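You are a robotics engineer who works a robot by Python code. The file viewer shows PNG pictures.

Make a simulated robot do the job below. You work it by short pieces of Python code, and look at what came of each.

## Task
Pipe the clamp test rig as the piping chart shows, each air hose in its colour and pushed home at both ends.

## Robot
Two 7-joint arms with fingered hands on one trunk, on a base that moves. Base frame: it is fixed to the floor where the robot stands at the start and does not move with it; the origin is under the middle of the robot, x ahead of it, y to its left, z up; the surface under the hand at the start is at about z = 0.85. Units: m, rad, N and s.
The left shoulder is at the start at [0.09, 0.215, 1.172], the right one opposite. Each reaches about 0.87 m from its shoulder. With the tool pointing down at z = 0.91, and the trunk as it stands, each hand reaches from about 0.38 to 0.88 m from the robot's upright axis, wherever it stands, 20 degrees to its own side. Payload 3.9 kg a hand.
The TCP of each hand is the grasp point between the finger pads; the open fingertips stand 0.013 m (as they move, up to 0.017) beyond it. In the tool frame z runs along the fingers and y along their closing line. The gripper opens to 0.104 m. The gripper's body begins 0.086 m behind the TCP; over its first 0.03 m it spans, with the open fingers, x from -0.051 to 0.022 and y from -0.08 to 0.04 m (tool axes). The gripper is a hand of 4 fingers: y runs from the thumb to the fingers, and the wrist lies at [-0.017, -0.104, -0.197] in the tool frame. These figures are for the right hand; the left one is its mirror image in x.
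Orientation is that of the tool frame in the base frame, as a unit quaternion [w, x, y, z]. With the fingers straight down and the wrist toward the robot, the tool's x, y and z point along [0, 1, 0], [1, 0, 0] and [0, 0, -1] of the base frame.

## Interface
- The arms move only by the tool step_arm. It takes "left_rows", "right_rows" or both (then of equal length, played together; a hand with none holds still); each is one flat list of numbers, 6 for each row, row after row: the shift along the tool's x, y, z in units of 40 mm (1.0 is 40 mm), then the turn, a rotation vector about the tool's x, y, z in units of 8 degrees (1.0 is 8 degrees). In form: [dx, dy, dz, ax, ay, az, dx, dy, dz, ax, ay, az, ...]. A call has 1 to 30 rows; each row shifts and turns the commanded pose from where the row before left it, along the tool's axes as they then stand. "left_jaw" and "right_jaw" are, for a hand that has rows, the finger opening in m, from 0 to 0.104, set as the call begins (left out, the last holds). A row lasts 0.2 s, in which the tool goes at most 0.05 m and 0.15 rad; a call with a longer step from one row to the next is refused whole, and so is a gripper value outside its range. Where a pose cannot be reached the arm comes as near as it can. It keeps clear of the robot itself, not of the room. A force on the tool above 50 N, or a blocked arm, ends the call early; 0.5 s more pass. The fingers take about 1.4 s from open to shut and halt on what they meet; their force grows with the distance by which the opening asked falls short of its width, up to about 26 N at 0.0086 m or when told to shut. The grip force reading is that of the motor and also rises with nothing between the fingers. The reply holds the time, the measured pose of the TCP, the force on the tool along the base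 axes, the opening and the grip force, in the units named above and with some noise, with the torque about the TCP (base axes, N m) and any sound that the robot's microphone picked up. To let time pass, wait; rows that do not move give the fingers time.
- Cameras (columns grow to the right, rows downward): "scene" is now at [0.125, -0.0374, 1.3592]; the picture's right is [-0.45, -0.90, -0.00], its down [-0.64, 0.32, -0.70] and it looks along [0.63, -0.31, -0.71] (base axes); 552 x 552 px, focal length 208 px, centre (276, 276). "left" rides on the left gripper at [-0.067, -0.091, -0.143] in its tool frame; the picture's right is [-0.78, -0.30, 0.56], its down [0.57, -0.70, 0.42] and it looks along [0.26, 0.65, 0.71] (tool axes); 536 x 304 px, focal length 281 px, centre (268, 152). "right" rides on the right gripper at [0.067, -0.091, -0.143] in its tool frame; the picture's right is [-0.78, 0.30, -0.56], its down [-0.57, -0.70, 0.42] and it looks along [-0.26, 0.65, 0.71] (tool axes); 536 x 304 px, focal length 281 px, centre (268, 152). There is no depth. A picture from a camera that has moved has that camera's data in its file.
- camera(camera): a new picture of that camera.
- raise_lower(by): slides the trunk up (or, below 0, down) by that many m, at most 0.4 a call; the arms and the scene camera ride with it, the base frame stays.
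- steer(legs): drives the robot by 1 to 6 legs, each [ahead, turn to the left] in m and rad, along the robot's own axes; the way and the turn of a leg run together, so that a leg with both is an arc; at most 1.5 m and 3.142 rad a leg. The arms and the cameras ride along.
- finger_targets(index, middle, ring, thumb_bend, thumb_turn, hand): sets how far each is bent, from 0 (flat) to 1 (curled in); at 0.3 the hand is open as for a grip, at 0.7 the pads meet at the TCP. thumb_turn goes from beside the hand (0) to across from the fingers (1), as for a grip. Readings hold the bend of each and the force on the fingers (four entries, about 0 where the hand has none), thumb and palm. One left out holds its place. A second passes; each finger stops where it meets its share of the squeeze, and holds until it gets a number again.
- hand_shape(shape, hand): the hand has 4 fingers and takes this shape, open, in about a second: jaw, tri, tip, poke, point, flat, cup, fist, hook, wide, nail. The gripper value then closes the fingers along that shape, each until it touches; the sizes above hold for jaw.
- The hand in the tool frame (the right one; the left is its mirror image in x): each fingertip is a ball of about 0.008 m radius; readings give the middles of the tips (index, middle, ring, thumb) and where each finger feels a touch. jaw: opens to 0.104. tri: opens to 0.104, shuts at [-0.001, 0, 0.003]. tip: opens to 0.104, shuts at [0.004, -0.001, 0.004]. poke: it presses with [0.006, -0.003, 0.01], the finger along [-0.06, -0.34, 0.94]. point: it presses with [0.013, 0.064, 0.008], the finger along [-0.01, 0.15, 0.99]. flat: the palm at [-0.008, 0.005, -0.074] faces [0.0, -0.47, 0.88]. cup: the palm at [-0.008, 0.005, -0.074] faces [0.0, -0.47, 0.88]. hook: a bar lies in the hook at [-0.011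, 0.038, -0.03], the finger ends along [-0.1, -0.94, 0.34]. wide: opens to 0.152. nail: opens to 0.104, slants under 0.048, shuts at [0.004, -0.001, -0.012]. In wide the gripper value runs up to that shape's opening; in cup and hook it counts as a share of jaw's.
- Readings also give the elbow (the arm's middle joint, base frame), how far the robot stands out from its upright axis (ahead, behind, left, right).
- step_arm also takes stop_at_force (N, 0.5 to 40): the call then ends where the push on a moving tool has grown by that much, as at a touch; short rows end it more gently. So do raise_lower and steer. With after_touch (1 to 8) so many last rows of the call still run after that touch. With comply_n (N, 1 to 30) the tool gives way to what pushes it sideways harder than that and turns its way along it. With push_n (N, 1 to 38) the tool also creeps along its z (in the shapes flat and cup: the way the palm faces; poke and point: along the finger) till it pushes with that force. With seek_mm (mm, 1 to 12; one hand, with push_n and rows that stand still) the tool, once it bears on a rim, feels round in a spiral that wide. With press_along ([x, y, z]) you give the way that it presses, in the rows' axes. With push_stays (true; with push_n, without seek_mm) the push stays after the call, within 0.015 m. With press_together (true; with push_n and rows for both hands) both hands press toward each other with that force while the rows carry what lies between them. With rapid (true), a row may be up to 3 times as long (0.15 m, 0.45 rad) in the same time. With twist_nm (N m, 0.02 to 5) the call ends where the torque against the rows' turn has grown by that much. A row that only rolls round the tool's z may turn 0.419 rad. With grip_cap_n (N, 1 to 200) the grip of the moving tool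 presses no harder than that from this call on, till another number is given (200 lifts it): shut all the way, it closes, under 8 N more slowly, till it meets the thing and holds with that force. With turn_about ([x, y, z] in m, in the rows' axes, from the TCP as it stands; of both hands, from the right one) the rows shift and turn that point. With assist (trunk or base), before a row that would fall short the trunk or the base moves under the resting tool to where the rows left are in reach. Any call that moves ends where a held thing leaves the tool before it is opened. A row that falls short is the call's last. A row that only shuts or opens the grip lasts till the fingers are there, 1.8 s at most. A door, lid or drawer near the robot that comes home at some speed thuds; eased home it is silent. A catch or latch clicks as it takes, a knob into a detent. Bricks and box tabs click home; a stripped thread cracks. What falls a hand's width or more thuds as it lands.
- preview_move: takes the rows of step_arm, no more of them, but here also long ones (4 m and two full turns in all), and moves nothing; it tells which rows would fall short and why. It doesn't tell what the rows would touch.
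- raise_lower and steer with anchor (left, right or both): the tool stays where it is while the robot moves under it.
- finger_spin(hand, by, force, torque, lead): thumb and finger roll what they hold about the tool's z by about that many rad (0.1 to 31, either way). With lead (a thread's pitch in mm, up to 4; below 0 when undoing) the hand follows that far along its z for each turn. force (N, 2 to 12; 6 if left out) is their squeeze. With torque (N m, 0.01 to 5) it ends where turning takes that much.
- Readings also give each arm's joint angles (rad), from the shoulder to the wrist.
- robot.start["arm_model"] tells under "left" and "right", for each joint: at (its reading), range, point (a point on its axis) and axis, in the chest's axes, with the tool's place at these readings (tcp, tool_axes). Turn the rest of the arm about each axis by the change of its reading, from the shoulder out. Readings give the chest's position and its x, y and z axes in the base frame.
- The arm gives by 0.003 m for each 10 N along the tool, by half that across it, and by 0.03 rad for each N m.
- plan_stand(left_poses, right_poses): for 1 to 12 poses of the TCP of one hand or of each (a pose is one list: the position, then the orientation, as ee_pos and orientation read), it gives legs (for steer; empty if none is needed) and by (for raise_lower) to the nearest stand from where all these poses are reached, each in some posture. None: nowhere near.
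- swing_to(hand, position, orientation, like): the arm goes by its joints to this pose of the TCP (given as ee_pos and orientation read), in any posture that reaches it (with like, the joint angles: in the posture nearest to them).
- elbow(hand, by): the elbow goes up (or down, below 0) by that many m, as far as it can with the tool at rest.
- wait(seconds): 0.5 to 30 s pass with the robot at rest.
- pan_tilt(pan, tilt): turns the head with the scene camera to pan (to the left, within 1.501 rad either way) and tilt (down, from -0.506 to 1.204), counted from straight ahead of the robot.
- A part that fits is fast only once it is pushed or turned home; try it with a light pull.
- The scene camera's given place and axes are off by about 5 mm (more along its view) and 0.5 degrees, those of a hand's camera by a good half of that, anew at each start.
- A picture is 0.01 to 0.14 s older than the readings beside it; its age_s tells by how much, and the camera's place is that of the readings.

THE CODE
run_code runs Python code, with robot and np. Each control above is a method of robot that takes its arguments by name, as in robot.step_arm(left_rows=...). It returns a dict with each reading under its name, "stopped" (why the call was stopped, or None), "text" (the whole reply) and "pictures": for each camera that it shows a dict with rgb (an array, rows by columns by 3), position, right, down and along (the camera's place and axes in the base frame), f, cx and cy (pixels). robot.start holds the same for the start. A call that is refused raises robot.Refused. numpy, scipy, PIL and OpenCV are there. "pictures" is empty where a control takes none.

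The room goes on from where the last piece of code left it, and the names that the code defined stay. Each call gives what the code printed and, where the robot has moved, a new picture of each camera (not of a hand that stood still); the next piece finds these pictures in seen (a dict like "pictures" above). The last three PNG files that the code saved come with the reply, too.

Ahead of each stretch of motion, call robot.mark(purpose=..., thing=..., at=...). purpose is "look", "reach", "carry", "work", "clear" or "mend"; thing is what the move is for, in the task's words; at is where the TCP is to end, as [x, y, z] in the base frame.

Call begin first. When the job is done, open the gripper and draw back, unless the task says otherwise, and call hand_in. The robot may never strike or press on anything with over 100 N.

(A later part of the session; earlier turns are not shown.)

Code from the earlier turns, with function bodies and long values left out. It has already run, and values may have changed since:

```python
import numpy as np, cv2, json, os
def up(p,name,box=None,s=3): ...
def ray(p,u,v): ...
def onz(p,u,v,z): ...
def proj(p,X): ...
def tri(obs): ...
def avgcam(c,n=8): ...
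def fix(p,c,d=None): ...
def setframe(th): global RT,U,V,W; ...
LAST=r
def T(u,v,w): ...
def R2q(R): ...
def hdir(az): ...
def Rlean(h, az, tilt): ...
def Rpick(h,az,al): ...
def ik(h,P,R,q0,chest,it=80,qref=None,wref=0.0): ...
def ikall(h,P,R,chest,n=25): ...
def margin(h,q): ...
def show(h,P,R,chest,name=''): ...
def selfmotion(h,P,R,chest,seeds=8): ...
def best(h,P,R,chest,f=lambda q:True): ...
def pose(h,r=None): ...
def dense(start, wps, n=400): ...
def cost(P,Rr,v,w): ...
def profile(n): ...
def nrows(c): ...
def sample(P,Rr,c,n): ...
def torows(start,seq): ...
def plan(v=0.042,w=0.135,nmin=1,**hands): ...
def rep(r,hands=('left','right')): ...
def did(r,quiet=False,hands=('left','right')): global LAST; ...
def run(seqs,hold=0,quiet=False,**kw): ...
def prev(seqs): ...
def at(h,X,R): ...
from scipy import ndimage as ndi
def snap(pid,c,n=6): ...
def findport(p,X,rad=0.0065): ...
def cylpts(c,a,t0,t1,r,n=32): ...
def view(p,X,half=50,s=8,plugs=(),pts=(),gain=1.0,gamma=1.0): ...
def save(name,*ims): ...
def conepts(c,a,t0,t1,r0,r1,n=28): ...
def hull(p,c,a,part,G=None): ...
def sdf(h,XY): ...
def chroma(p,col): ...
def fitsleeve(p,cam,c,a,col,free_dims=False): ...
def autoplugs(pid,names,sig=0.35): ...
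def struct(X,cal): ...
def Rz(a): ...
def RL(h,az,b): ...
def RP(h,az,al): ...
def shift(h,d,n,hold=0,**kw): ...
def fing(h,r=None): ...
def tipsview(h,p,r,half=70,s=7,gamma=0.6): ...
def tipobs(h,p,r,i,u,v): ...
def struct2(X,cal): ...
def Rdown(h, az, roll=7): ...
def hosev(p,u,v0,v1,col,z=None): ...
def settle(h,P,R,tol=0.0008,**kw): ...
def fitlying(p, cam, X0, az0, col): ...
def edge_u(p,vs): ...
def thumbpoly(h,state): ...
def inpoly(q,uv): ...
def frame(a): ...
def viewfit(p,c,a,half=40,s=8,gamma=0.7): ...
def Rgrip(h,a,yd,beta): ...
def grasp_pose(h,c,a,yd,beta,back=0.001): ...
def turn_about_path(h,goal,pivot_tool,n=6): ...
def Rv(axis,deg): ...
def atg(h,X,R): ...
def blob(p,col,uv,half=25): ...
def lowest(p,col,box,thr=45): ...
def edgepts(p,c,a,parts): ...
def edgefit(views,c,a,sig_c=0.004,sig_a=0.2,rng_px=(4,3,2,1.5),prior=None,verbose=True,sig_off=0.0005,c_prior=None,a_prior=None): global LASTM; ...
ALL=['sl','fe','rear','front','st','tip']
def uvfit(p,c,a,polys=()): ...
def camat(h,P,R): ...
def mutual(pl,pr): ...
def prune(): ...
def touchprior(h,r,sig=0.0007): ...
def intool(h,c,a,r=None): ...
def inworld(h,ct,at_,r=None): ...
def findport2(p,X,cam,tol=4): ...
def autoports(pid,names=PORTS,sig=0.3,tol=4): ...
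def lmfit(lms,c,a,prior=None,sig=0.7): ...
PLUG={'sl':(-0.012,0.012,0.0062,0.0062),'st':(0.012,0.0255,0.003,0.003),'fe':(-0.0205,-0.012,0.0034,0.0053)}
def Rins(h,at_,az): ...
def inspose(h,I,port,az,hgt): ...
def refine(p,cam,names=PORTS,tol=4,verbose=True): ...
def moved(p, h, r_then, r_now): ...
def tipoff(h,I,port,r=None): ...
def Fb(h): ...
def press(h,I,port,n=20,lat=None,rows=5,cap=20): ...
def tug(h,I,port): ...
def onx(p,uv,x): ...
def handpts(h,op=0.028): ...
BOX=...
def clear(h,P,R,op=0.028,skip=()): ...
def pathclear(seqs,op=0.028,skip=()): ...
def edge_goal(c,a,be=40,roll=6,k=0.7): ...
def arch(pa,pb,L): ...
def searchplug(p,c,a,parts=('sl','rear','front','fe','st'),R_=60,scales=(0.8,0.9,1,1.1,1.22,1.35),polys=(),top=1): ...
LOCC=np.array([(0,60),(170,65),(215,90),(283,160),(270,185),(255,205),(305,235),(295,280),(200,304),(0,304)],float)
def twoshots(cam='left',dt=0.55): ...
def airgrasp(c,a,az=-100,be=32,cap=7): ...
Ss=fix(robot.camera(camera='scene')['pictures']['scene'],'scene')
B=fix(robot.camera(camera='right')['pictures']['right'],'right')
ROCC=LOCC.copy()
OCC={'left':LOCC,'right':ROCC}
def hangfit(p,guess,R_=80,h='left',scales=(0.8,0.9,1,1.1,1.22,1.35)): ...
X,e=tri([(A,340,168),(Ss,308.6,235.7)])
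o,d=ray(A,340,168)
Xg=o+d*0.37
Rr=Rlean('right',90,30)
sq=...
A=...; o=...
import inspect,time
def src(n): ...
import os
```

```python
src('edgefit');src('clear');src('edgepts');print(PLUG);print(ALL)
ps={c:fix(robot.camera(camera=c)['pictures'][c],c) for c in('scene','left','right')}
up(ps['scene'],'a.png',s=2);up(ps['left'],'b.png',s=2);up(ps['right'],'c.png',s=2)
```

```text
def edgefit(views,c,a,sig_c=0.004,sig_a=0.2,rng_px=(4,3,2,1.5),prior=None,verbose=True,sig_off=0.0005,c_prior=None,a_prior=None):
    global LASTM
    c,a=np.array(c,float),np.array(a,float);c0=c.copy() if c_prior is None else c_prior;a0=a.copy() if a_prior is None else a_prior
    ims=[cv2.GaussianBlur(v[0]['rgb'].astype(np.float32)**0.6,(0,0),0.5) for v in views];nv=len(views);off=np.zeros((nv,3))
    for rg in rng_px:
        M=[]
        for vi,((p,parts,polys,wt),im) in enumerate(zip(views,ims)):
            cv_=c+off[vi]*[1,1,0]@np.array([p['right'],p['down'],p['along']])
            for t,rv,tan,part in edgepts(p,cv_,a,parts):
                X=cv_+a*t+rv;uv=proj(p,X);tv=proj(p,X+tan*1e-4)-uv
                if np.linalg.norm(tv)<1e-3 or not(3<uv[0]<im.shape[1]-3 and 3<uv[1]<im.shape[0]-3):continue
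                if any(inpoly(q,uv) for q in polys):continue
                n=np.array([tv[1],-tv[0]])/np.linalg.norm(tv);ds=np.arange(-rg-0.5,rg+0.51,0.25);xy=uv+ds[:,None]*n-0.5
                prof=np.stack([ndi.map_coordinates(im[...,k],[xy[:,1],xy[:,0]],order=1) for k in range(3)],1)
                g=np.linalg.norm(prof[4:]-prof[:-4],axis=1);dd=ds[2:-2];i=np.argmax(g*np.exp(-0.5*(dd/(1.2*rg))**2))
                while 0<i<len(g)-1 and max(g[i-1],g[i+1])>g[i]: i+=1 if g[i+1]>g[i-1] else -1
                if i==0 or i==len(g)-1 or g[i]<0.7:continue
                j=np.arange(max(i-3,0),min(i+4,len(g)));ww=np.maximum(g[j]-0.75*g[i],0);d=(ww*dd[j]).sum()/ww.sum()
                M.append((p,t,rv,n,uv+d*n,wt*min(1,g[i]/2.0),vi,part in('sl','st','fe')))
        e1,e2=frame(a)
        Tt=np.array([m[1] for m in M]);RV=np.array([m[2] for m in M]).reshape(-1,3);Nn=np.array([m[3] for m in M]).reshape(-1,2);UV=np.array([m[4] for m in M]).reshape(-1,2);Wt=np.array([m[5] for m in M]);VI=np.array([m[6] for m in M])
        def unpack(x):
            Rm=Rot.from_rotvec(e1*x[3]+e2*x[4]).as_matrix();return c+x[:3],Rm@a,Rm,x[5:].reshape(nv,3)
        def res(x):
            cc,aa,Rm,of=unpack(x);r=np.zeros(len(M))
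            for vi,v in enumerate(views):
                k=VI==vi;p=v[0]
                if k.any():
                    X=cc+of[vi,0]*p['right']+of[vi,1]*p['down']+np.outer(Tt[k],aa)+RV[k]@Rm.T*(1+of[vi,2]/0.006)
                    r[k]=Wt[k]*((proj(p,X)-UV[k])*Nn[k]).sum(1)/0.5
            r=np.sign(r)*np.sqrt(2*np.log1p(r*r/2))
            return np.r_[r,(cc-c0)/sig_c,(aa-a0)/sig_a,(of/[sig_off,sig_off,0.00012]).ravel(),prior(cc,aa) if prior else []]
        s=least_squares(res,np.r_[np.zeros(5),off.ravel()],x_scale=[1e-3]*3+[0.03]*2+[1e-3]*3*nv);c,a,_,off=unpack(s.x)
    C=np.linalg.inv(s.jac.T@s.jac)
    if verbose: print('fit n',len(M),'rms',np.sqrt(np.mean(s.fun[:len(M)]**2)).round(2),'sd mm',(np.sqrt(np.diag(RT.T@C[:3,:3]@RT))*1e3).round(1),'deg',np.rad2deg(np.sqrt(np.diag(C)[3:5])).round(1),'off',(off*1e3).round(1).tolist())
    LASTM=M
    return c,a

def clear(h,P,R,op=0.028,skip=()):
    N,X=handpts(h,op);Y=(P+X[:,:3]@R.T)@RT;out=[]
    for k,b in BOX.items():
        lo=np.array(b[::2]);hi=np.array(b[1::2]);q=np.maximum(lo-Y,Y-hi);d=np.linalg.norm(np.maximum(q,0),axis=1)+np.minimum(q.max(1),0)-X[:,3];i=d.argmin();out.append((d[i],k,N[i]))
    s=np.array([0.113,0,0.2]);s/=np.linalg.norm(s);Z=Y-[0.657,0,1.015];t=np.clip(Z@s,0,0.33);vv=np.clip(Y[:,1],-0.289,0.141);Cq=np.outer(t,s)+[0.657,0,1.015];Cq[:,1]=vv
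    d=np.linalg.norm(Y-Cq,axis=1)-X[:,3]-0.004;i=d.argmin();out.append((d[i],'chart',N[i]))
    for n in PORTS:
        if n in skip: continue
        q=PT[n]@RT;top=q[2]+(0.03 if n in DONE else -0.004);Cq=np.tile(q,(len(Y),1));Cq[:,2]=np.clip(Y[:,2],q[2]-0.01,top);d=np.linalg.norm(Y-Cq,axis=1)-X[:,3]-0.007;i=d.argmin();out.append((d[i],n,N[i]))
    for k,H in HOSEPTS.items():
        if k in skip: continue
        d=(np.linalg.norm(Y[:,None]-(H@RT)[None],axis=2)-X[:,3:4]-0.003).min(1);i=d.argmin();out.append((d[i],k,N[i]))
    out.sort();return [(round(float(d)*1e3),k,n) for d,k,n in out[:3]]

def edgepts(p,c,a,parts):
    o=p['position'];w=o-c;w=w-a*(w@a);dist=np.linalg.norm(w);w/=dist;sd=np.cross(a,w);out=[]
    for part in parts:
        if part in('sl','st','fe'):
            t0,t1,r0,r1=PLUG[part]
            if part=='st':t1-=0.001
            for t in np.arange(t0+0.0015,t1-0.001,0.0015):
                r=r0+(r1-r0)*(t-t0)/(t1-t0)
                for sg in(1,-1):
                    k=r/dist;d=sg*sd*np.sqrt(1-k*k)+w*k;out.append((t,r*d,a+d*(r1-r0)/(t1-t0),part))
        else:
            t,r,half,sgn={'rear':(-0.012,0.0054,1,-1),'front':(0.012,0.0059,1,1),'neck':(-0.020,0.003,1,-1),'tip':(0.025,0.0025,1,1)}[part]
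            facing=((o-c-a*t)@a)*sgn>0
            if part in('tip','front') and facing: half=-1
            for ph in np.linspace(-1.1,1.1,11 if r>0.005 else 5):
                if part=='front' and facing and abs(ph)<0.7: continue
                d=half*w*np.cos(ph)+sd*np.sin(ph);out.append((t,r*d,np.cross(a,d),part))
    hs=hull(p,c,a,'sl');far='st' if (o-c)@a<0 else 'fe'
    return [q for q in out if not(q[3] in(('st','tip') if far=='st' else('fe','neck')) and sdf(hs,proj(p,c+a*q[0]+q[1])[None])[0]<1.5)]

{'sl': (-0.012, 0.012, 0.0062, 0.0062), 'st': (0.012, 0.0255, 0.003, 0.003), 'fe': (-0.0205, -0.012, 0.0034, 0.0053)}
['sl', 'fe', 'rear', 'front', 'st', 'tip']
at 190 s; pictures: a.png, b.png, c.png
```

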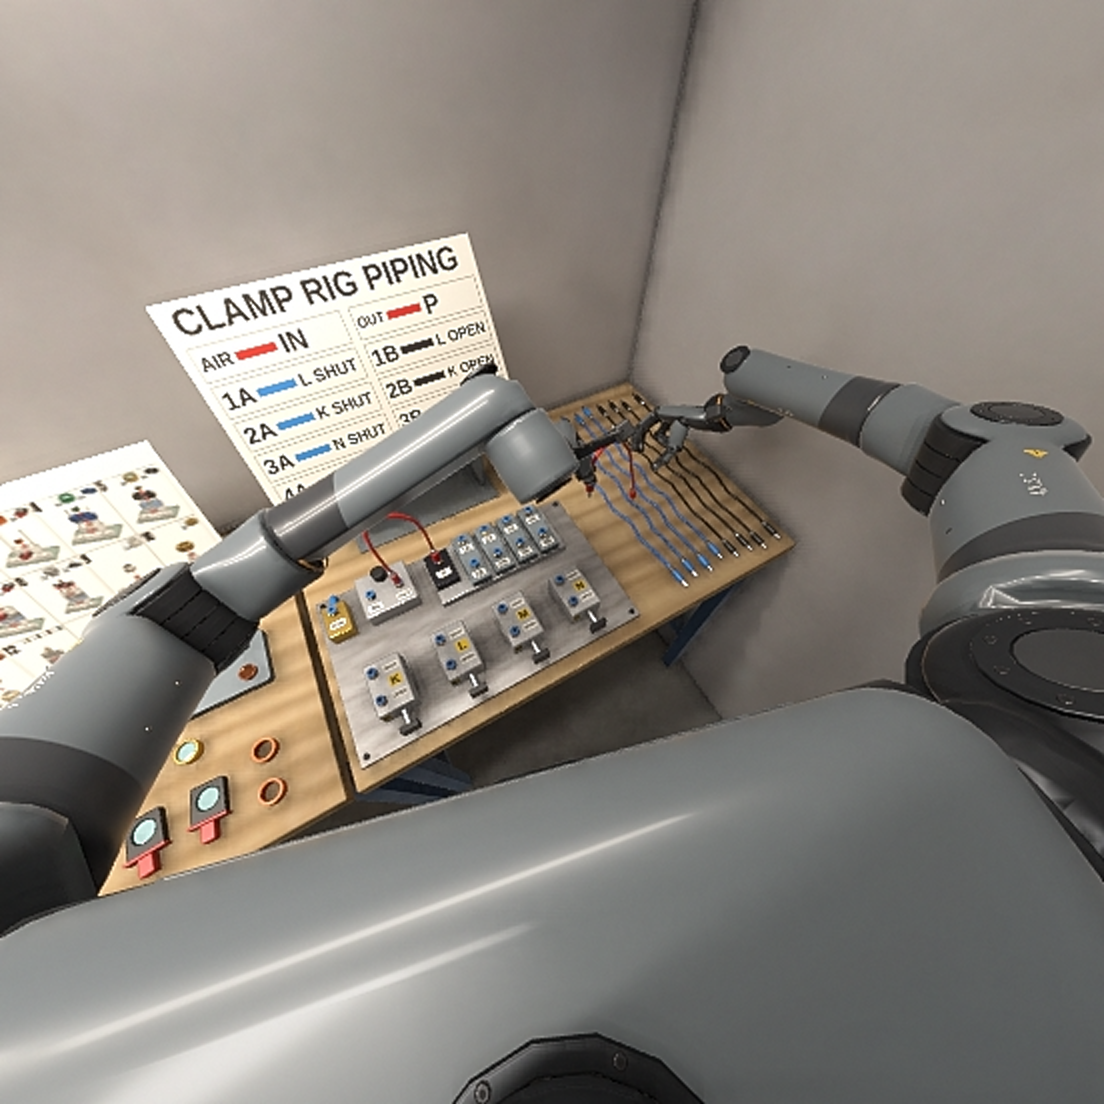

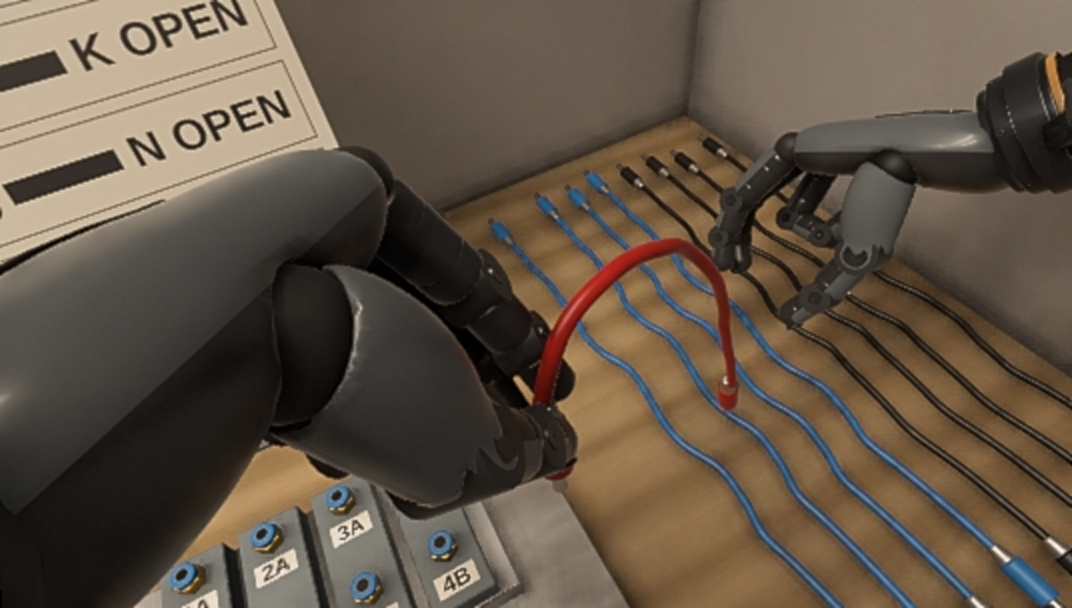

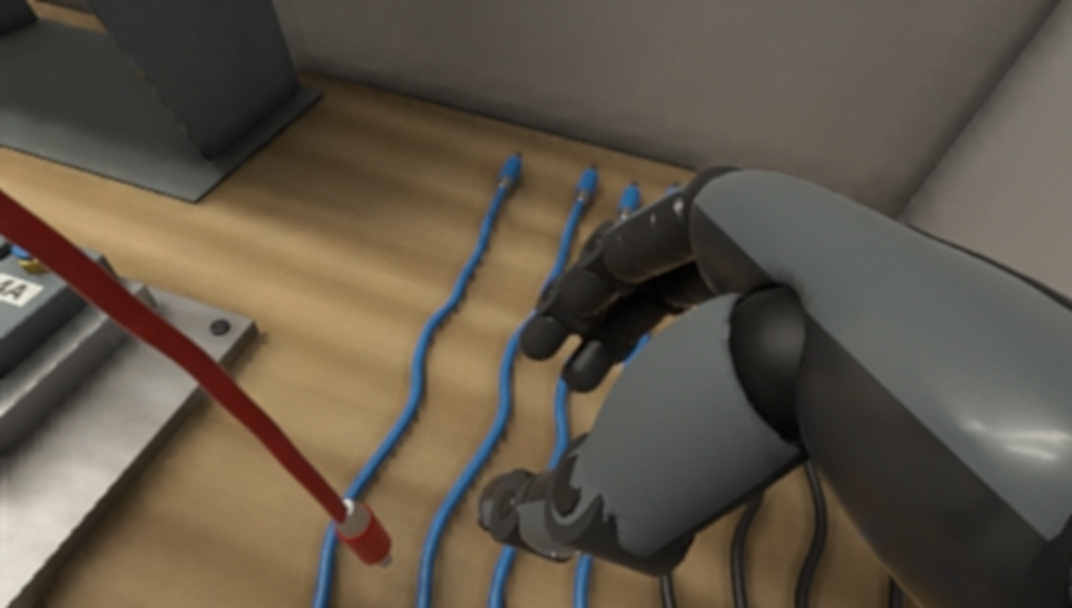

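```python
def redblob(p,guess,R_=70):
    f=chroma(p,'r');m=(f>20).astype(np.uint8)
    # thick parts only (sleeve)
    k=max(3,int(round(0.0085*p['f']/((guess-p['position'])@p['along']))))
    o=cv2.morphologyEx(m,cv2.MORPH_OPEN,cv2.getStructuringElement(cv2.MORPH_ELLIPSE,(k,k)))
    lab,n=ndi.label(o);g=proj(p,guess);best_=None
    for i in range(n):
        ys,xs=np.nonzero(lab==i+1);c=np.array([xs.mean(),ys.mean()])+0.5;d=np.linalg.norm(c-g)
        if d<R_ and(best_ is None or d<best_[0]):best_=(d,c)
    return None if best_ is None else best_[1]
Xg=T(0.515,-0.435,0.894)
log=[]
for i in range(10):
    r=robot.camera(camera='right');p=fix(r['pictures']['right'],'right');uv=redblob(p,Xg)
    if uv is not None:
        log.append((r.get('t'),p.get('age_s'),(onz(p,*uv,0.894)@RT).round(4)));print(log[-1])
print(r.keys())
```

```text
(None, 0.055, array([ 0.537 , -0.4344,  0.894 ]))
(None, 0.028, array([ 0.5314, -0.4362,  0.894 ]))
(None, 0.035, array([ 0.528 , -0.4373,  0.894 ]))
(None, 0.032, array([ 0.5248, -0.4381,  0.894 ]))
(None, 0.028, array([ 0.5218, -0.4393,  0.894 ]))
(None, 0.025, array([ 0.5189, -0.4401,  0.894 ]))
(None, 0.032, array([ 0.5161, -0.4412,  0.894 ]))
(None, 0.029, array([ 0.5137, -0.4418,  0.894 ]))
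(None, 0.049, array([ 0.5137, -0.4419,  0.894 ]))
(None, 0.045, array([ 0.5115, -0.4427,  0.894 ]))
dict_keys(['stopped', 'text', 'taken', 'pictures'])
at 194 s; pictures: none, as the robot has not moved
```

```python
print(r['text'],r['taken'])
def track(cam,Xg,z,n=5,dt=0.5,extra=0.0):
    out=[]
    for i in range(n):
        w=did(robot.wait(seconds=dt),True)
        r=robot.camera(camera=cam);p=fix(r['pictures'][cam],cam);uv=redblob(p,Xg)
        if uv is not None: out.append(np.r_[w['t'],(onz(p,*uv,z)@RT)[:2]])
    return np.array(out)
did(robot.wait(seconds=8),True)
tr=track('right',Xg,0.894,6,0.5);print(tr.round(4));fing('left')
```

```text
taken 
[[204.8      0.5149  -0.4428]
 [205.4      0.5312  -0.4356]
 [206.       0.5269  -0.4367]
 [206.5      0.5148  -0.443 ]
 [207.1      0.5309  -0.4349]
 [207.6      0.5253  -0.438 ]]
   left_bend [0.69, 0.7, 1.0, 0.68, 1.0]
   left_finger forces [3.2, 4.4, 0.0, 0.0, 8.2, 0.0]
   left_fingertips [[-0.0067, 0.0077, 0.0042], [0.0105, 0.0064, 0.0054], [0.0306, -0.0053, -0.0636], [0.0012, -0.0111, 0.0029]]
   left_touch [[-0.0036, 0.0026, 0.003], [0.0063, 0.0034, 0.0121], None, [0.0012, -0.0059, 0.0061]]
   left_wrist_torque [-0.02, 0.02, 0.0]
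at 208 s; pictures: scene
```

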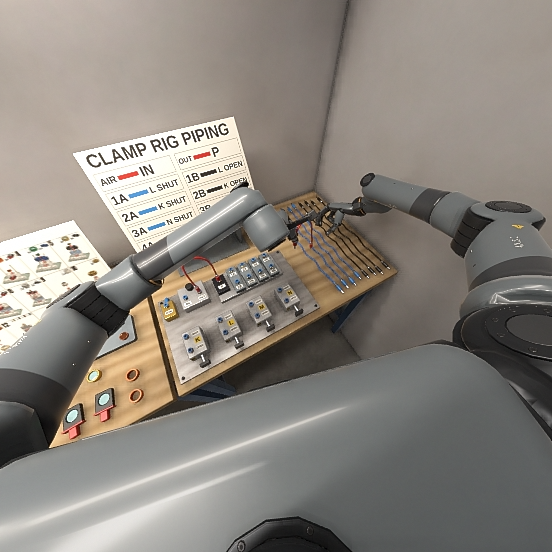

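```python
obs=[]
for i in range(14):
    pr_=fix(robot.camera(camera='right')['pictures']['right'],'right');pl_=fix(robot.camera(camera='left')['pictures']['left'],'left')
    a_=redblob(pr_,Xg);b_=redblob(pl_,Xg)
    if a_ is not None and b_ is not None:
        X,e=tri([(pr_,*a_),(pl_,*b_)]);obs.append(X@RT);print((X@RT).round(4),e)
c1,a1,s1=hangfit(pr_,obs[-1]@RT.T,R_=20,h='right');print(c1@RT,a1@RT,s1)
save('a.png',view(pr_,c1,45,6,[(c1,a1)],gamma=0.7),view(pl_,c1,30,9,[(c1,a1)],gamma=0.7))
print(BOX);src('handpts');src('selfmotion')
```

```text
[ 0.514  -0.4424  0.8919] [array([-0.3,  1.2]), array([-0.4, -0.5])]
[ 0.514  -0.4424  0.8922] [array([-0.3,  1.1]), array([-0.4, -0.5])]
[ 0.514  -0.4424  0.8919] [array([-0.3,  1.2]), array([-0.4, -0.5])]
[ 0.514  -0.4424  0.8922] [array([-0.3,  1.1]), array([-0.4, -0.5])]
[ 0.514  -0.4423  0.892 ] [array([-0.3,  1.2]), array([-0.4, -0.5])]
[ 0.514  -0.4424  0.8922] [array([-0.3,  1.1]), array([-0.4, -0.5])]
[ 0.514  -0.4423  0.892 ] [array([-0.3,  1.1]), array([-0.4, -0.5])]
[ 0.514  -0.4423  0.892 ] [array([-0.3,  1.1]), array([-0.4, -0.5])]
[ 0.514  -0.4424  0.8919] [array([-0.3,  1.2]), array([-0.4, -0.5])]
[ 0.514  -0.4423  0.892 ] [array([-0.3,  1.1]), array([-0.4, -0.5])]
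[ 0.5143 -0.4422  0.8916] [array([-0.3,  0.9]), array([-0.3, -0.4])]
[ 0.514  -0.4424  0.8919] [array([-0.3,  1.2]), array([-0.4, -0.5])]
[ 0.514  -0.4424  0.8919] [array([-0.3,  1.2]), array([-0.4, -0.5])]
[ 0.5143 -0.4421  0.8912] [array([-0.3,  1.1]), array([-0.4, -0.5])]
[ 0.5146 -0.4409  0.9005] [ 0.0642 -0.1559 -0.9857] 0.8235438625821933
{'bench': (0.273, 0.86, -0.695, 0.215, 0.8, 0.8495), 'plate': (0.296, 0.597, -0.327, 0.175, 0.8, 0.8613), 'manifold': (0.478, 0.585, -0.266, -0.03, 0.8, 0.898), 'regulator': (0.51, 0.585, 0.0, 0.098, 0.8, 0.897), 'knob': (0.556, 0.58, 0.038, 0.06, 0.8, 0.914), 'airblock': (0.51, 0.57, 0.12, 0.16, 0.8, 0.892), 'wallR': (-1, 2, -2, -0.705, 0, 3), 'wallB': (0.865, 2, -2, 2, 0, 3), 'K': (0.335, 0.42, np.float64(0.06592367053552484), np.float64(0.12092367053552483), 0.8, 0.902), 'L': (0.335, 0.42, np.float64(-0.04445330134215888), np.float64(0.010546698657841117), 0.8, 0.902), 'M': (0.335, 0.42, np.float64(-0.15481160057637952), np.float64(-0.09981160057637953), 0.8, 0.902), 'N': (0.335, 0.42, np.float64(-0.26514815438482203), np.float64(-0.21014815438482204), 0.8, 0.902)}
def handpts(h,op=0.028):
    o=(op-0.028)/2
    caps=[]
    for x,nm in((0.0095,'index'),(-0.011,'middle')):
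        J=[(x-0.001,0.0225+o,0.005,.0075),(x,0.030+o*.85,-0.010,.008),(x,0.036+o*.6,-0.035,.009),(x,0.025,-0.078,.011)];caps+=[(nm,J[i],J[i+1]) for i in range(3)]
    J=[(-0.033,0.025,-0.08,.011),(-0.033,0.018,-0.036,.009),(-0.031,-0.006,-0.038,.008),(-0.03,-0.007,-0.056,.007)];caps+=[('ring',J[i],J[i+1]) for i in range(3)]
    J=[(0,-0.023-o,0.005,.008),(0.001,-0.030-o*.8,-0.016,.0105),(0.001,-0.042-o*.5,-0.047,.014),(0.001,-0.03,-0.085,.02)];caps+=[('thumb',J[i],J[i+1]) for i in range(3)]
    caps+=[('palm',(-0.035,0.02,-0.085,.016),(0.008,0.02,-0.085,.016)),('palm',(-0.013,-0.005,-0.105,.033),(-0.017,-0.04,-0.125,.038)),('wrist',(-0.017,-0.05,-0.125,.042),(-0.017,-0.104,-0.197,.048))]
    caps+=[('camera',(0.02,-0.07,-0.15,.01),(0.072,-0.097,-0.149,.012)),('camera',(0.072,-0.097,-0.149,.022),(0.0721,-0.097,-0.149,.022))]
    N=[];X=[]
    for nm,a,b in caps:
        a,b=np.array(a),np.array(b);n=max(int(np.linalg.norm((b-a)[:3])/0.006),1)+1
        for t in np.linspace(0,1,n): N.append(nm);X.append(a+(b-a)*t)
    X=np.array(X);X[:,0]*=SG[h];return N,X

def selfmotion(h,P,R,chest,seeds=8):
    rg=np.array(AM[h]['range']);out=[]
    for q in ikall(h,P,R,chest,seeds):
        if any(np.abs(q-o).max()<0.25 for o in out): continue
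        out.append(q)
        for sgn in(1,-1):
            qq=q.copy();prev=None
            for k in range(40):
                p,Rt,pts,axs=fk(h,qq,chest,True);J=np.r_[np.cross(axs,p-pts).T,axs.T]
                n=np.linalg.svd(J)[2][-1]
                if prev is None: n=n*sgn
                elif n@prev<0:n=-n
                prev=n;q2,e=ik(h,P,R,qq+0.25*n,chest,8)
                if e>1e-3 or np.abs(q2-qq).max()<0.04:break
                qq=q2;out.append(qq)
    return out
at 208 s; pictures: a.png
```

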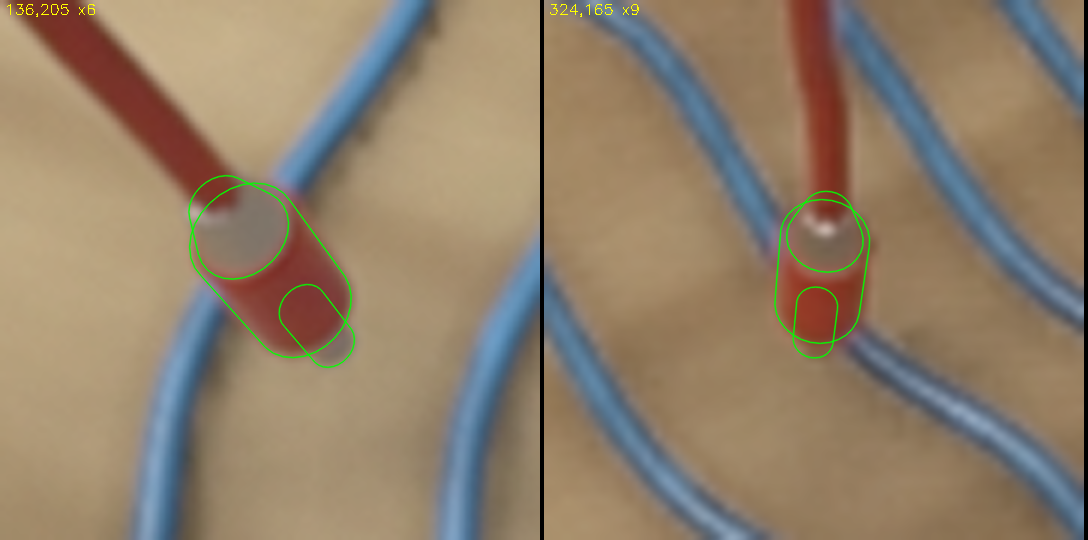

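```python
c2,a2=edgefit([(pr_,ALL,[OCC['right']],1),(pl_,ALL,[],1)],c1,a1,sig_c=0.01,sig_a=0.2)
print(c2@RT,a2@RT)
save('a.png',viewfit(pr_,c2,a2,45,6),viewfit(pl_,c2,a2,30,9))
chest=np.array(LAST['chest position'])
IV=(np.array([-0.0048,0.0019,0.0064]),np.array([-0.073,-0.081,0.994]))
I30=(np.array([-0.003,0.0025,0.0047]),np.array([-0.39,-0.13,0.91]))
for nm,I in(('V',IV),('30',I30)):
  I=(I[0],I[1]/np.linalg.norm(I[1]))
  for az in(0,15,30,45,60,90):
    P,R=inspose('right',I,'IN',az,-0.014);o=[]
    for dz in(0,-0.06,-0.12):
        q,e=ik('right',P,R,LAST['right_joint angles'],chest+[0,0,dz],200);o.append((round(e*1e3,1),round(margin('right',q),2)))
    print(nm,az,clear('right',P,R,0.012,skip=('IN',)),o)
```

```text
fit n 114 rms 0.79 sd mm [0.4 0.4 1. ] deg [0.4 0.4] off [[-0.1, -0.3, -0.1], [0.3, 0.2, 0.0]]
[ 0.5144 -0.441   0.8999] [ 0.0732 -0.1694 -0.9828]
V 0 [(3, 'knob', 'index'), (14, 'OUT-P', 'middle'), (15, 'OUT', 'middle')] [(np.float64(90.2), np.float64(0.03)), (np.float64(53.5), np.float64(0.03)), (np.float64(34.4), np.float64(0.03))]
V 15 [(3, 'knob', 'index'), (11, 'OUT-P', 'middle'), (13, 'OUT', 'middle')] [(np.float64(67.0), np.float64(0.03)), (np.float64(30.6), np.float64(0.03)), (np.float64(1.8), np.float64(0.03))]
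V 30 [(6, 'knob', 'index'), (12, 'OUT-P', 'middle'), (13, 'OUT', 'middle')] [(np.float64(17.6), np.float64(0.03)), (np.float64(0.0), np.float64(0.03)), (np.float64(0.0), np.float64(0.03))]
V 45 [(8, 'OUT-P', 'ring'), (9, 'knob', 'index'), (15, 'regulator', 'thumb')] [(np.float64(0.0), np.float64(0.03)), (np.float64(123.7), np.float64(0.03)), (np.float64(0.0), np.float64(0.03))]
V 60 [(1, 'OUT-P', 'palm'), (7, 'knob', 'middle'), (13, 'OUT', 'ring')] [(np.float64(132.0), np.float64(0.03)), (np.float64(111.8), np.float64(0.03)), (np.float64(78.4), np.float64(0.03))]
V 90 [(2, 'OUT-P', 'palm'), (4, 'knob', 'middle'), (15, 'OUT', 'ring')] [(np.float64(87.9), np.float64(0.03)), (np.float64(71.8), np.float64(0.03)), (np.float64(47.0), np.float64(0.03))]
30 0 [(7, 'knob', 'index'), (13, 'regulator', 'middle'), (16, 'OUT-P', 'index')] [(np.float64(47.3), np.float64(0.03)), (np.float64(37.3), np.float64(0.03)), (np.float64(36.8), np.float64(0.03))]
30 15 [(6, 'knob', 'index'), (12, 'OUT', 'middle'), (13, 'regulator', 'middle')] [(np.float64(17.2), np.float64(0.03)), (np.float64(6.7), np.float64(0.03)), (np.float64(0.3), np.float64(0.03))]
30 30 [(8, 'OUT-P', 'middle'), (8, 'knob', 'index'), (8, 'OUT', 'middle')] [(np.float64(0.0), np.float64(0.07)), (np.float64(0.0), np.float64(0.11)), (np.float64(0.0), np.float64(0.1))]
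30 45 [(4, 'OUT-P', 'middle'), (7, 'OUT', 'middle'), (9, 'knob', 'middle')] [(np.float64(0.0), np.float64(0.07)), (np.float64(0.0), np.float64(0.13)), (np.float64(0.0), np.float64(0.14))]
30 60 [(0, 'OUT', 'ring'), (0, 'OUT-P', 'middle'), (5, 'knob', 'middle')] [(np.float64(0.0), np.float64(0.14)), (np.float64(0.0), np.float64(0.04)), (np.float64(88.2), np.float64(0.03))]
30 90 [(-15, 'OUT-P', 'palm'), (-4, 'OUT', 'ring'), (2, 'knob', 'middle')] [(np.float64(58.8), np.float64(0.03)), (np.float64(48.3), np.float64(0.03)), (np.float64(33.9), np.float64(0.03))]
at 208 s; pictures: a.png
```

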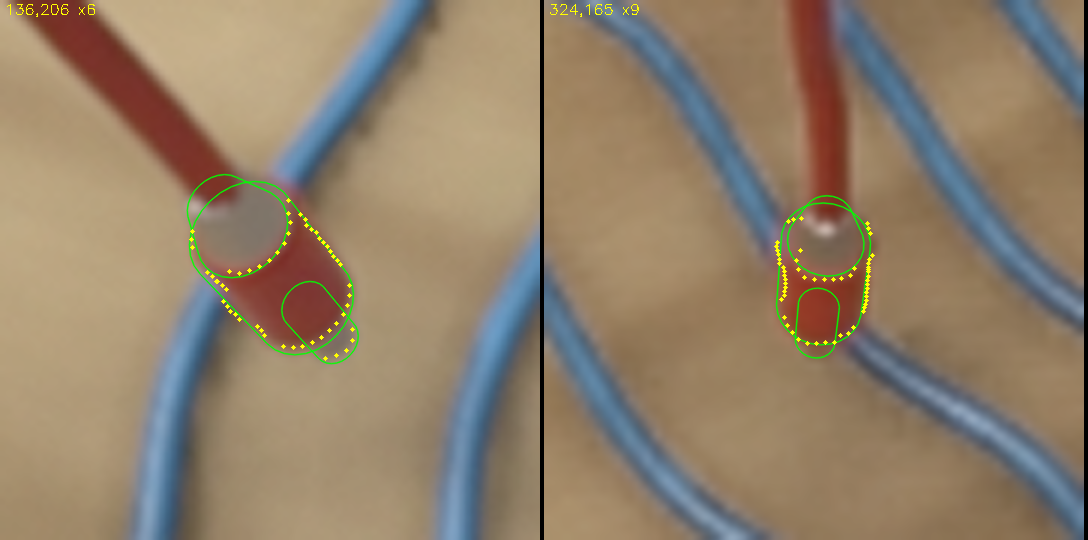

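```python
THING='red air hose'
cm=T(0.5235,-0.4368,0.8995);am=a2.copy()
gp=grasp_pose('right',cm,am,hdir(26),26,back=0.001)
e=hdir(116)
print('tool z',(gp[1][:,2]@RT).round(2),'y',(gp[1][:,1]@RT).round(2))
sq=plan(right=[(gp[0]-0.03*e+0.012*W,gp[1]),gp],v=0.022,w=0.1);pathclear(sq,0.05);r=prev(sq)
if 'every row' in r['text']:
    robot.mark(purpose="mend",thing=THING,at=[float(x) for x in gp[0]])
    run(sq,right_jaw=0.052)
    out=[]
    for i in range(3):
        pr_=fix(robot.camera(camera='right')['pictures']['right'],'right');pl_=fix(robot.camera(camera='left')['pictures']['left'],'left')
        c1,a1,s1=hangfit(pr_,cm,R_=35,h='right');print((c1@RT).round(4),(a1@RT).round(2),round(s1,2),(intool('right',c1,a1)[0]).round(4))
        out.append(view(pr_,cm,60,4,[(c1,a1)],gamma=0.7))
        if i<2: did(robot.wait(seconds=0.5),True)
    save('a.png',*out)
```

```text
tool z [-0.12  0.24 -0.96] y [ 0.9   0.44 -0.01]
 clearance right [((40, 'bench', 'middle'), 8), ((43, 'bench', 'middle'), 7), ((48, 'bench', 'middle'), 6)]
9 rows: every row is in reach
right fingertips at the last pose, as now bent (base frame): [[0.635, -0.259, 0.902], [0.648, -0.273, 0.897], [0.644, -0.321, 0.948], [0.598, -0.303, 0.901]]
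t 210.2 stopped None
  right pinch [ 0.5224 -0.4322  0.9004] F [-0.1, 0.1, -0.6] open 0.0492 grip 0.1 q [0.927, 0.983, -1.267, 1.098, 2.201, -0.738, -0.778]
  > right joints allow a turn about the tool's z of: [0.349, -0.349]
  err right [ 0.3 -0.7 -2.3] mm 0.55 deg
[ 0.5566 -0.4122  0.7922] [-0.23  0.13 -0.97] 0.61 [-0.0217  0.0395  0.1088]
[ 0.5599 -0.4116  0.7884] [-0.16  0.15 -0.97] 0.61 [-0.0236  0.0428  0.1124]
[ 0.5458 -0.4115  0.7883] [-0.15  0.07 -0.99] 0.66 [-0.0177  0.0301  0.1141]
at 212 s; pictures: scene, right, a.png
```

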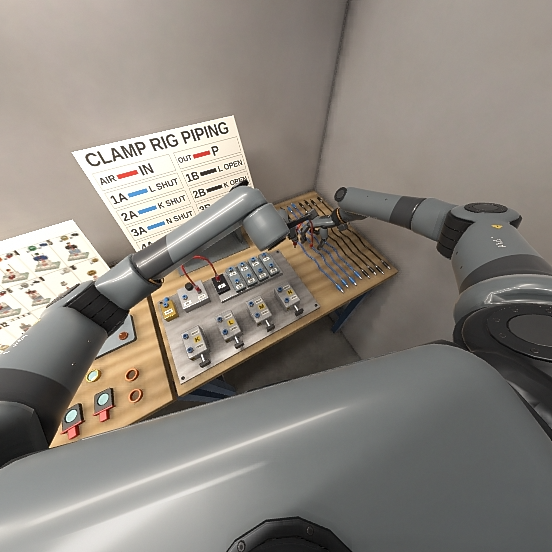

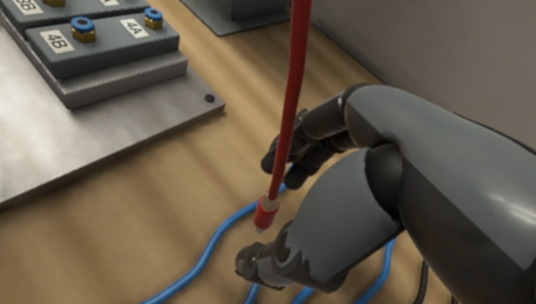

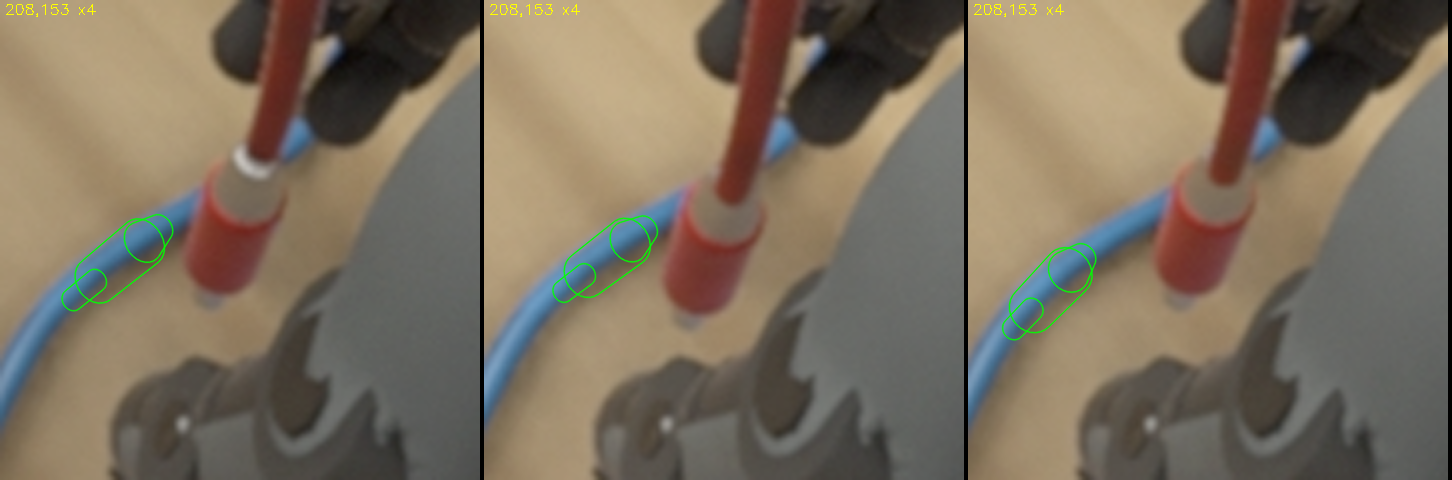

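```python
pr_=fix(robot.camera(camera='right')['pictures']['right'],'right');pl_=fix(robot.camera(camera='left')['pictures']['left'],'left')
a_=redblob(pr_,cm);b_=redblob(pl_,cm);print(a_,b_)
X,e_=tri([(pr_,*a_),(pl_,*b_)]);print(X@RT,e_)
c2,a2=edgefit([(pr_,ALL,[],1),(pl_,ALL,[],1)],X+0.004*W,am,sig_c=0.01,sig_a=0.2,rng_px=(5,4,3,2,1.5))
print(c2@RT,a2@RT,intool('right',c2,a2))
save('a.png',viewfit(pr_,c2,a2,45,6),viewfit(pl_,c2,a2,45,6))
```

```text
[265.9945 211.141 ] [344.2534 193.6507]
[ 0.5273 -0.4343  0.8928] [array([-0.,  0.]), array([-0., -0.])]
fit n 119 rms 0.8 sd mm [0.7 0.4 1.2] deg [0.4 0.4] off [[-0.4, -0.1, -0.1], [0.2, -0.4, -0.2]]
[ 0.5274 -0.4337  0.9   ] [ 0.103  -0.1487 -0.9835] (array([0.0006, 0.0038, 0.0032]), array([-0.4355,  0.0288,  0.8997]))
at 214 s; pictures: a.png
```

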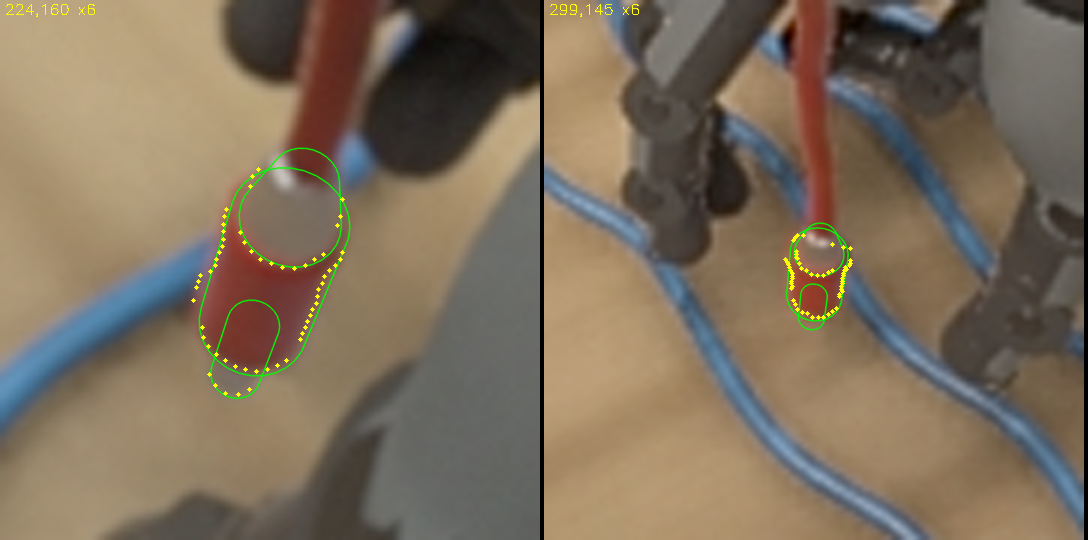

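```python
d=np.array([0.0028,0,-0.0018])/0.04
did(robot.step_arm(right_rows=[float(x) for x in d]+[0.]*3+[0.]*6*3,right_jaw=0.0,grip_cap_n=13),hands=('right',));fing('right');fing('left')
pr_=fix(robot.camera(camera='right')['pictures']['right'],'right');pl_=fix(robot.camera(camera='left')['pictures']['left'],'left')
save('a.png',view(pr_,cm,45,6,gamma=0.7),view(pl_,cm,45,6,gamma=0.7))
```

```text
t 214.9 stopped None
  right pinch [ 0.5226 -0.4298  0.9045] F [-0.5, 0.3, 0.1] open 0.0083 grip 0.1 q [0.927, 0.995, -1.272, 1.122, 2.199, -0.728, -0.764]
  > right joints allow a turn about the tool's z of: [0.349, -0.349]
   right_bend [0.7, 0.64, 0.95, 0.66, 1.0]
   right_finger forces [0.1, 0.0, 0.1, 0.0, 0.1, 0.1]
   right_fingertips [[0.0069, 0.0081, 0.0047], [-0.0103, 0.0156, 0.004], [-0.0304, -0.0072, -0.0546], [0.0006, -0.0153, 0.0026]]
   right_touch None
   right_wrist_torque [-0.01, 0.01, 0.03]
   left_bend [0.69, 0.7, 1.0, 0.68, 1.0]
   left_finger forces [3.1, 4.3, 0.1, 0.1, 8.0, 0.0]
   left_fingertips [[-0.0067, 0.0077, 0.0042], [0.0105, 0.0064, 0.0054], [0.0306, -0.0053, -0.0636], [0.0012, -0.0111, 0.0029]]
   left_touch [[-0.004, 0.0027, 0.0039], [0.007, 0.003, 0.0125], None, [0.0009, -0.0054, 0.0059]]
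   left_wrist_torque [0.02, 0.03, 0.0]
at 215 s; pictures: scene, right, a.png
```

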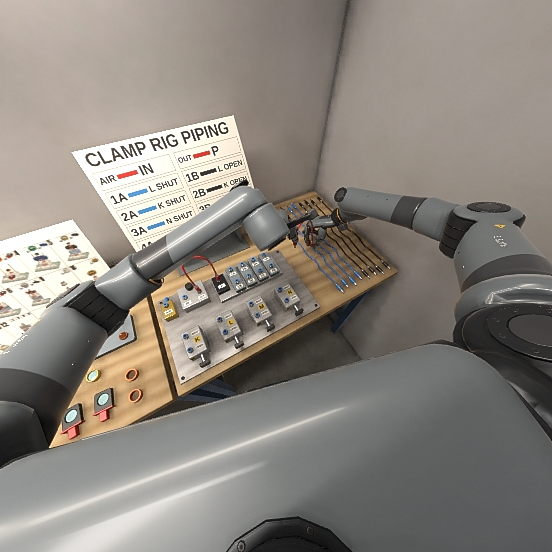

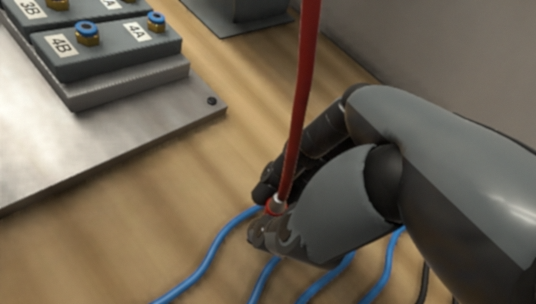

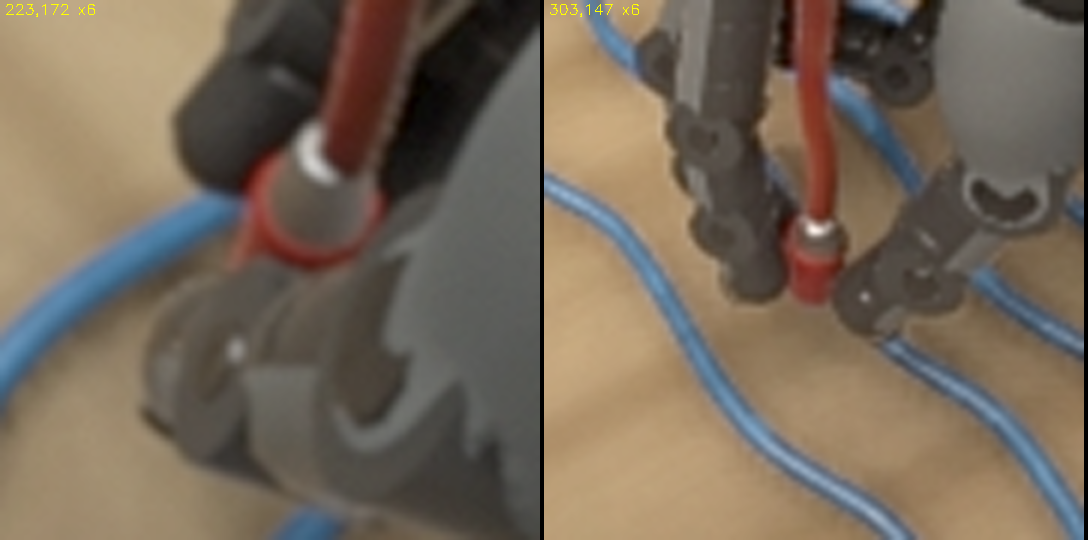

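```python
did(robot.wait(seconds=0.5),hands=('right',));fing('right')
pr_=fix(robot.camera(camera='right')['pictures']['right'],'right');pl_=fix(robot.camera(camera='left')['pictures']['left'],'left')
save('a.png',view(pr_,cm,45,6,gamma=0.7),view(pl_,cm,45,6,gamma=0.7))
```

```text
t 216.3 stopped None
  right pinch [ 0.5226 -0.4298  0.9045] F [0.4, -0.3, -0.5] open 0.0001 grip 12.7 q [0.927, 0.995, -1.272, 1.122, 2.199, -0.728, -0.764]
   right_bend [0.71, 0.67, 1.0, 0.69, 1.0]
   right_finger forces [0.4, 7.7, 0.0, 0.1, 12.4, 0.1]
   right_fingertips [[0.0065, 0.0012, 0.003], [-0.0108, 0.0127, 0.004], [-0.0299, -0.0057, -0.0633], [0.0, -0.0101, 0.0031]]
   right_touch [[0.002, 0.0041, -0.0113], [-0.0103, 0.0051, 0.0035], None, [-0.0004, -0.005, 0.0011]]
   right_wrist_torque [-0.03, 0.02, -0.02]
at 216 s; pictures: scene, right, a.png
```

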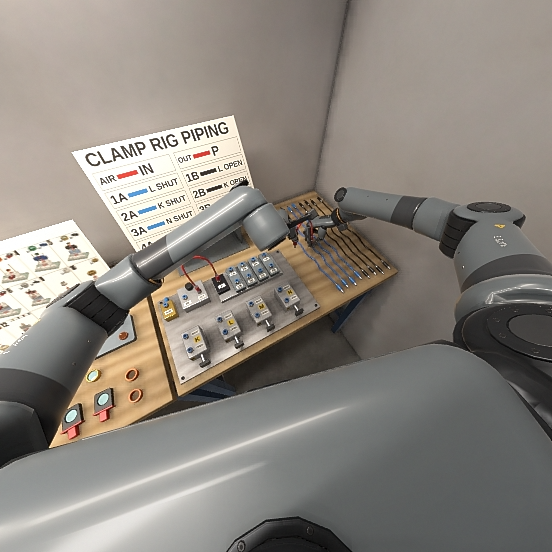

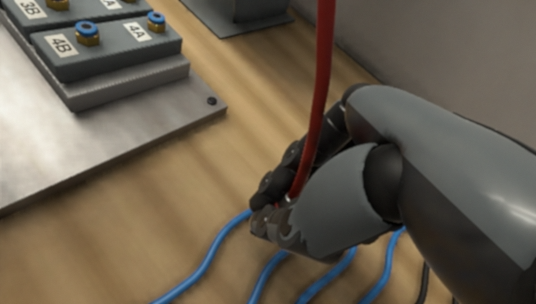

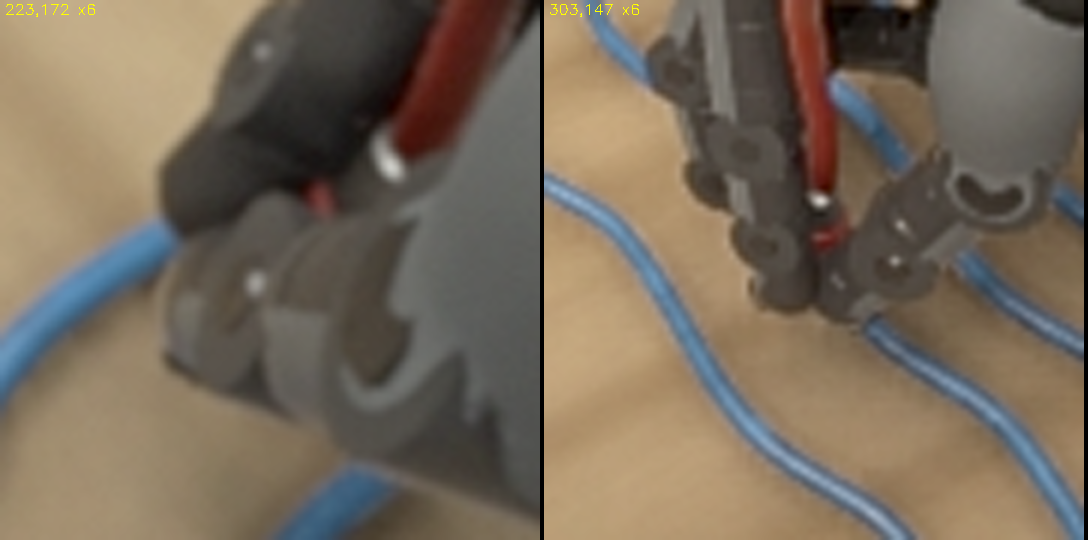

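```python
pl=atg('left',T(0.44,0.02,1.03),Rlean('left',-112,30));pr=atg('right',T(0.44,-0.08,1.03),Rlean('right',112,25))
mutual(pl,pr)
p0,R0=pose('right');l0,RL0=pose('left')
sq=plan(left=[(l0+0.06*V-0.005*U,RL0),pl],right=[(p0+0.10*W+0.02*V-0.03*U,R0),pr],v=0.036)
pathclear(sq,0.012);r=prev(sq)
for i in range(0,len(sq['left']),2): print(i,np.linalg.norm(sq['left'][i][0]-sq['right'][i][0]).round(3),np.linalg.norm(camat('left',*sq['left'][i])['position']-camat('right',*sq['right'][i])['position']).round(3))
```

```text
left cam sees [365. 153.] dist 0.234 from (tool of other) [ 0.92 -0.07 -0.39]
right cam sees [175. 149.] dist 0.230 from (tool of other) [-0.92 -0.14 -0.36]
cam gap 0.177
 clearance left [((44, 'OUT-P', 'ring'), 10), ((46, 'OUT-P', 'middle'), 11), ((46, 'OUT-P', 'middle'), 12)]
 clearance right [((53, 'bench', 'middle'), 0), ((71, 'OUT-P', 'index'), 14), ((75, 'OUT-P', 'index'), 13)]
15 rows: every row is in reach
left fingertips at the last pose, as now bent (base frame): [[0.426, 0.126, 1.036], [0.425, 0.141, 1.026], [0.42, 0.193, 1.077], [0.408, 0.136, 1.033]]
right fingertips at the last pose, as now bent (base frame): [[0.441, 0.044, 1.034], [0.459, 0.038, 1.025], [0.473, -0.009, 1.078], [0.436, 0.032, 1.031]]
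0 0.224 0.248
2 0.21 0.242
4 0.191 0.232
6 0.169 0.218
8 0.149 0.205
10 0.129 0.193
12 0.11 0.182
14 0.101 0.177
at 216 s; pictures: scene
```

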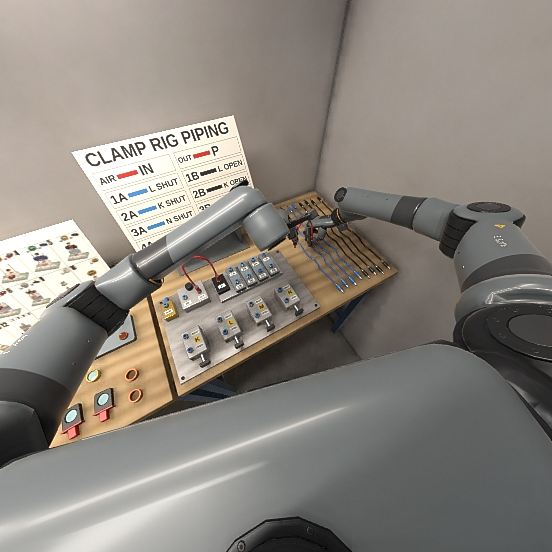

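```python
robot.mark(purpose="carry",thing=THING,at=[float(x) for x in pl[0]])
run(sq);fing('left');fing('right')
def both(n=3):
    return fix(avgcam('left',n),'left'),fix(avgcam('right',n),'right'),LAST
ML,MR,Mr=both()
save('a.png',view(ML,pr[0]+0.0*W,50,7,gamma=0.6),view(MR,pl[0]-0.01*W,50,7,gamma=0.6))
save('b.png',view(ML,pl[0],45,7,gamma=0.6),view(MR,pr[0],45,7,gamma=0.6))
```

```text
t 220.5 stopped None
  left pinch [0.4385 0.0171 1.0358] F [1.0, 0.2, 0.3] open 0.0 grip 6.6 q [0.426, 1.576, -0.862, 2.231, -2.084, 0.401, -2.066]
  right pinch [ 0.4364 -0.0754  1.0321] F [-0.3, 0.8, -0.7] open 0.0 grip 12.8 q [1.058, 1.035, -1.501, 2.187, 0.791, -0.555, 1.161]
  > left joints allow a turn about the tool's z of: [0.0, -5.934]
  > right joints allow a turn about the tool's z of: [2.269, -0.349]
  err left [-0.9  1.5  2.4] mm 0.55 deg
  err right [-2.7 -0.  -0.9] mm 0.48 deg
   left_bend [0.7, 0.72, 1.0, 0.69, 1.0]
   left_finger forces [4.7, 1.8, 0.0, 0.0, 5.0, 0.1]
   left_fingertips [[-0.0065, 0.0068, 0.0035], [0.0103, 0.0005, 0.0019], [0.0306, -0.0053, -0.0636], [0.0012, -0.0111, 0.0029]]
   left_touch [[-0.0038, 0.003, 0.0049], [0.0065, -0.0014, 0.0085], None, [0.0001, -0.0052, 0.0049]]
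   left_wrist_torque [0.02, 0.0, 0.05]
   right_bend [0.71, 0.67, 1.0, 0.69, 1.0]
   right_finger forces [0.3, 7.5, 0.0, 0.0, 12.9, 0.1]
   right_fingertips [[0.0065, 0.0012, 0.003], [-0.0108, 0.0127, 0.004], [-0.0301, -0.0058, -0.0644], [-0.0001, -0.0087, 0.0038]]
   right_touch [[0.0012, 0.0034, -0.0094], [-0.0094, 0.007, 0.0035], None, [-0.0001, -0.0043, 0.002]]
   right_wrist_torque [-0.01, -0.01, -0.03]
at 221 s; pictures: scene, right, left, a.png, b.png
```

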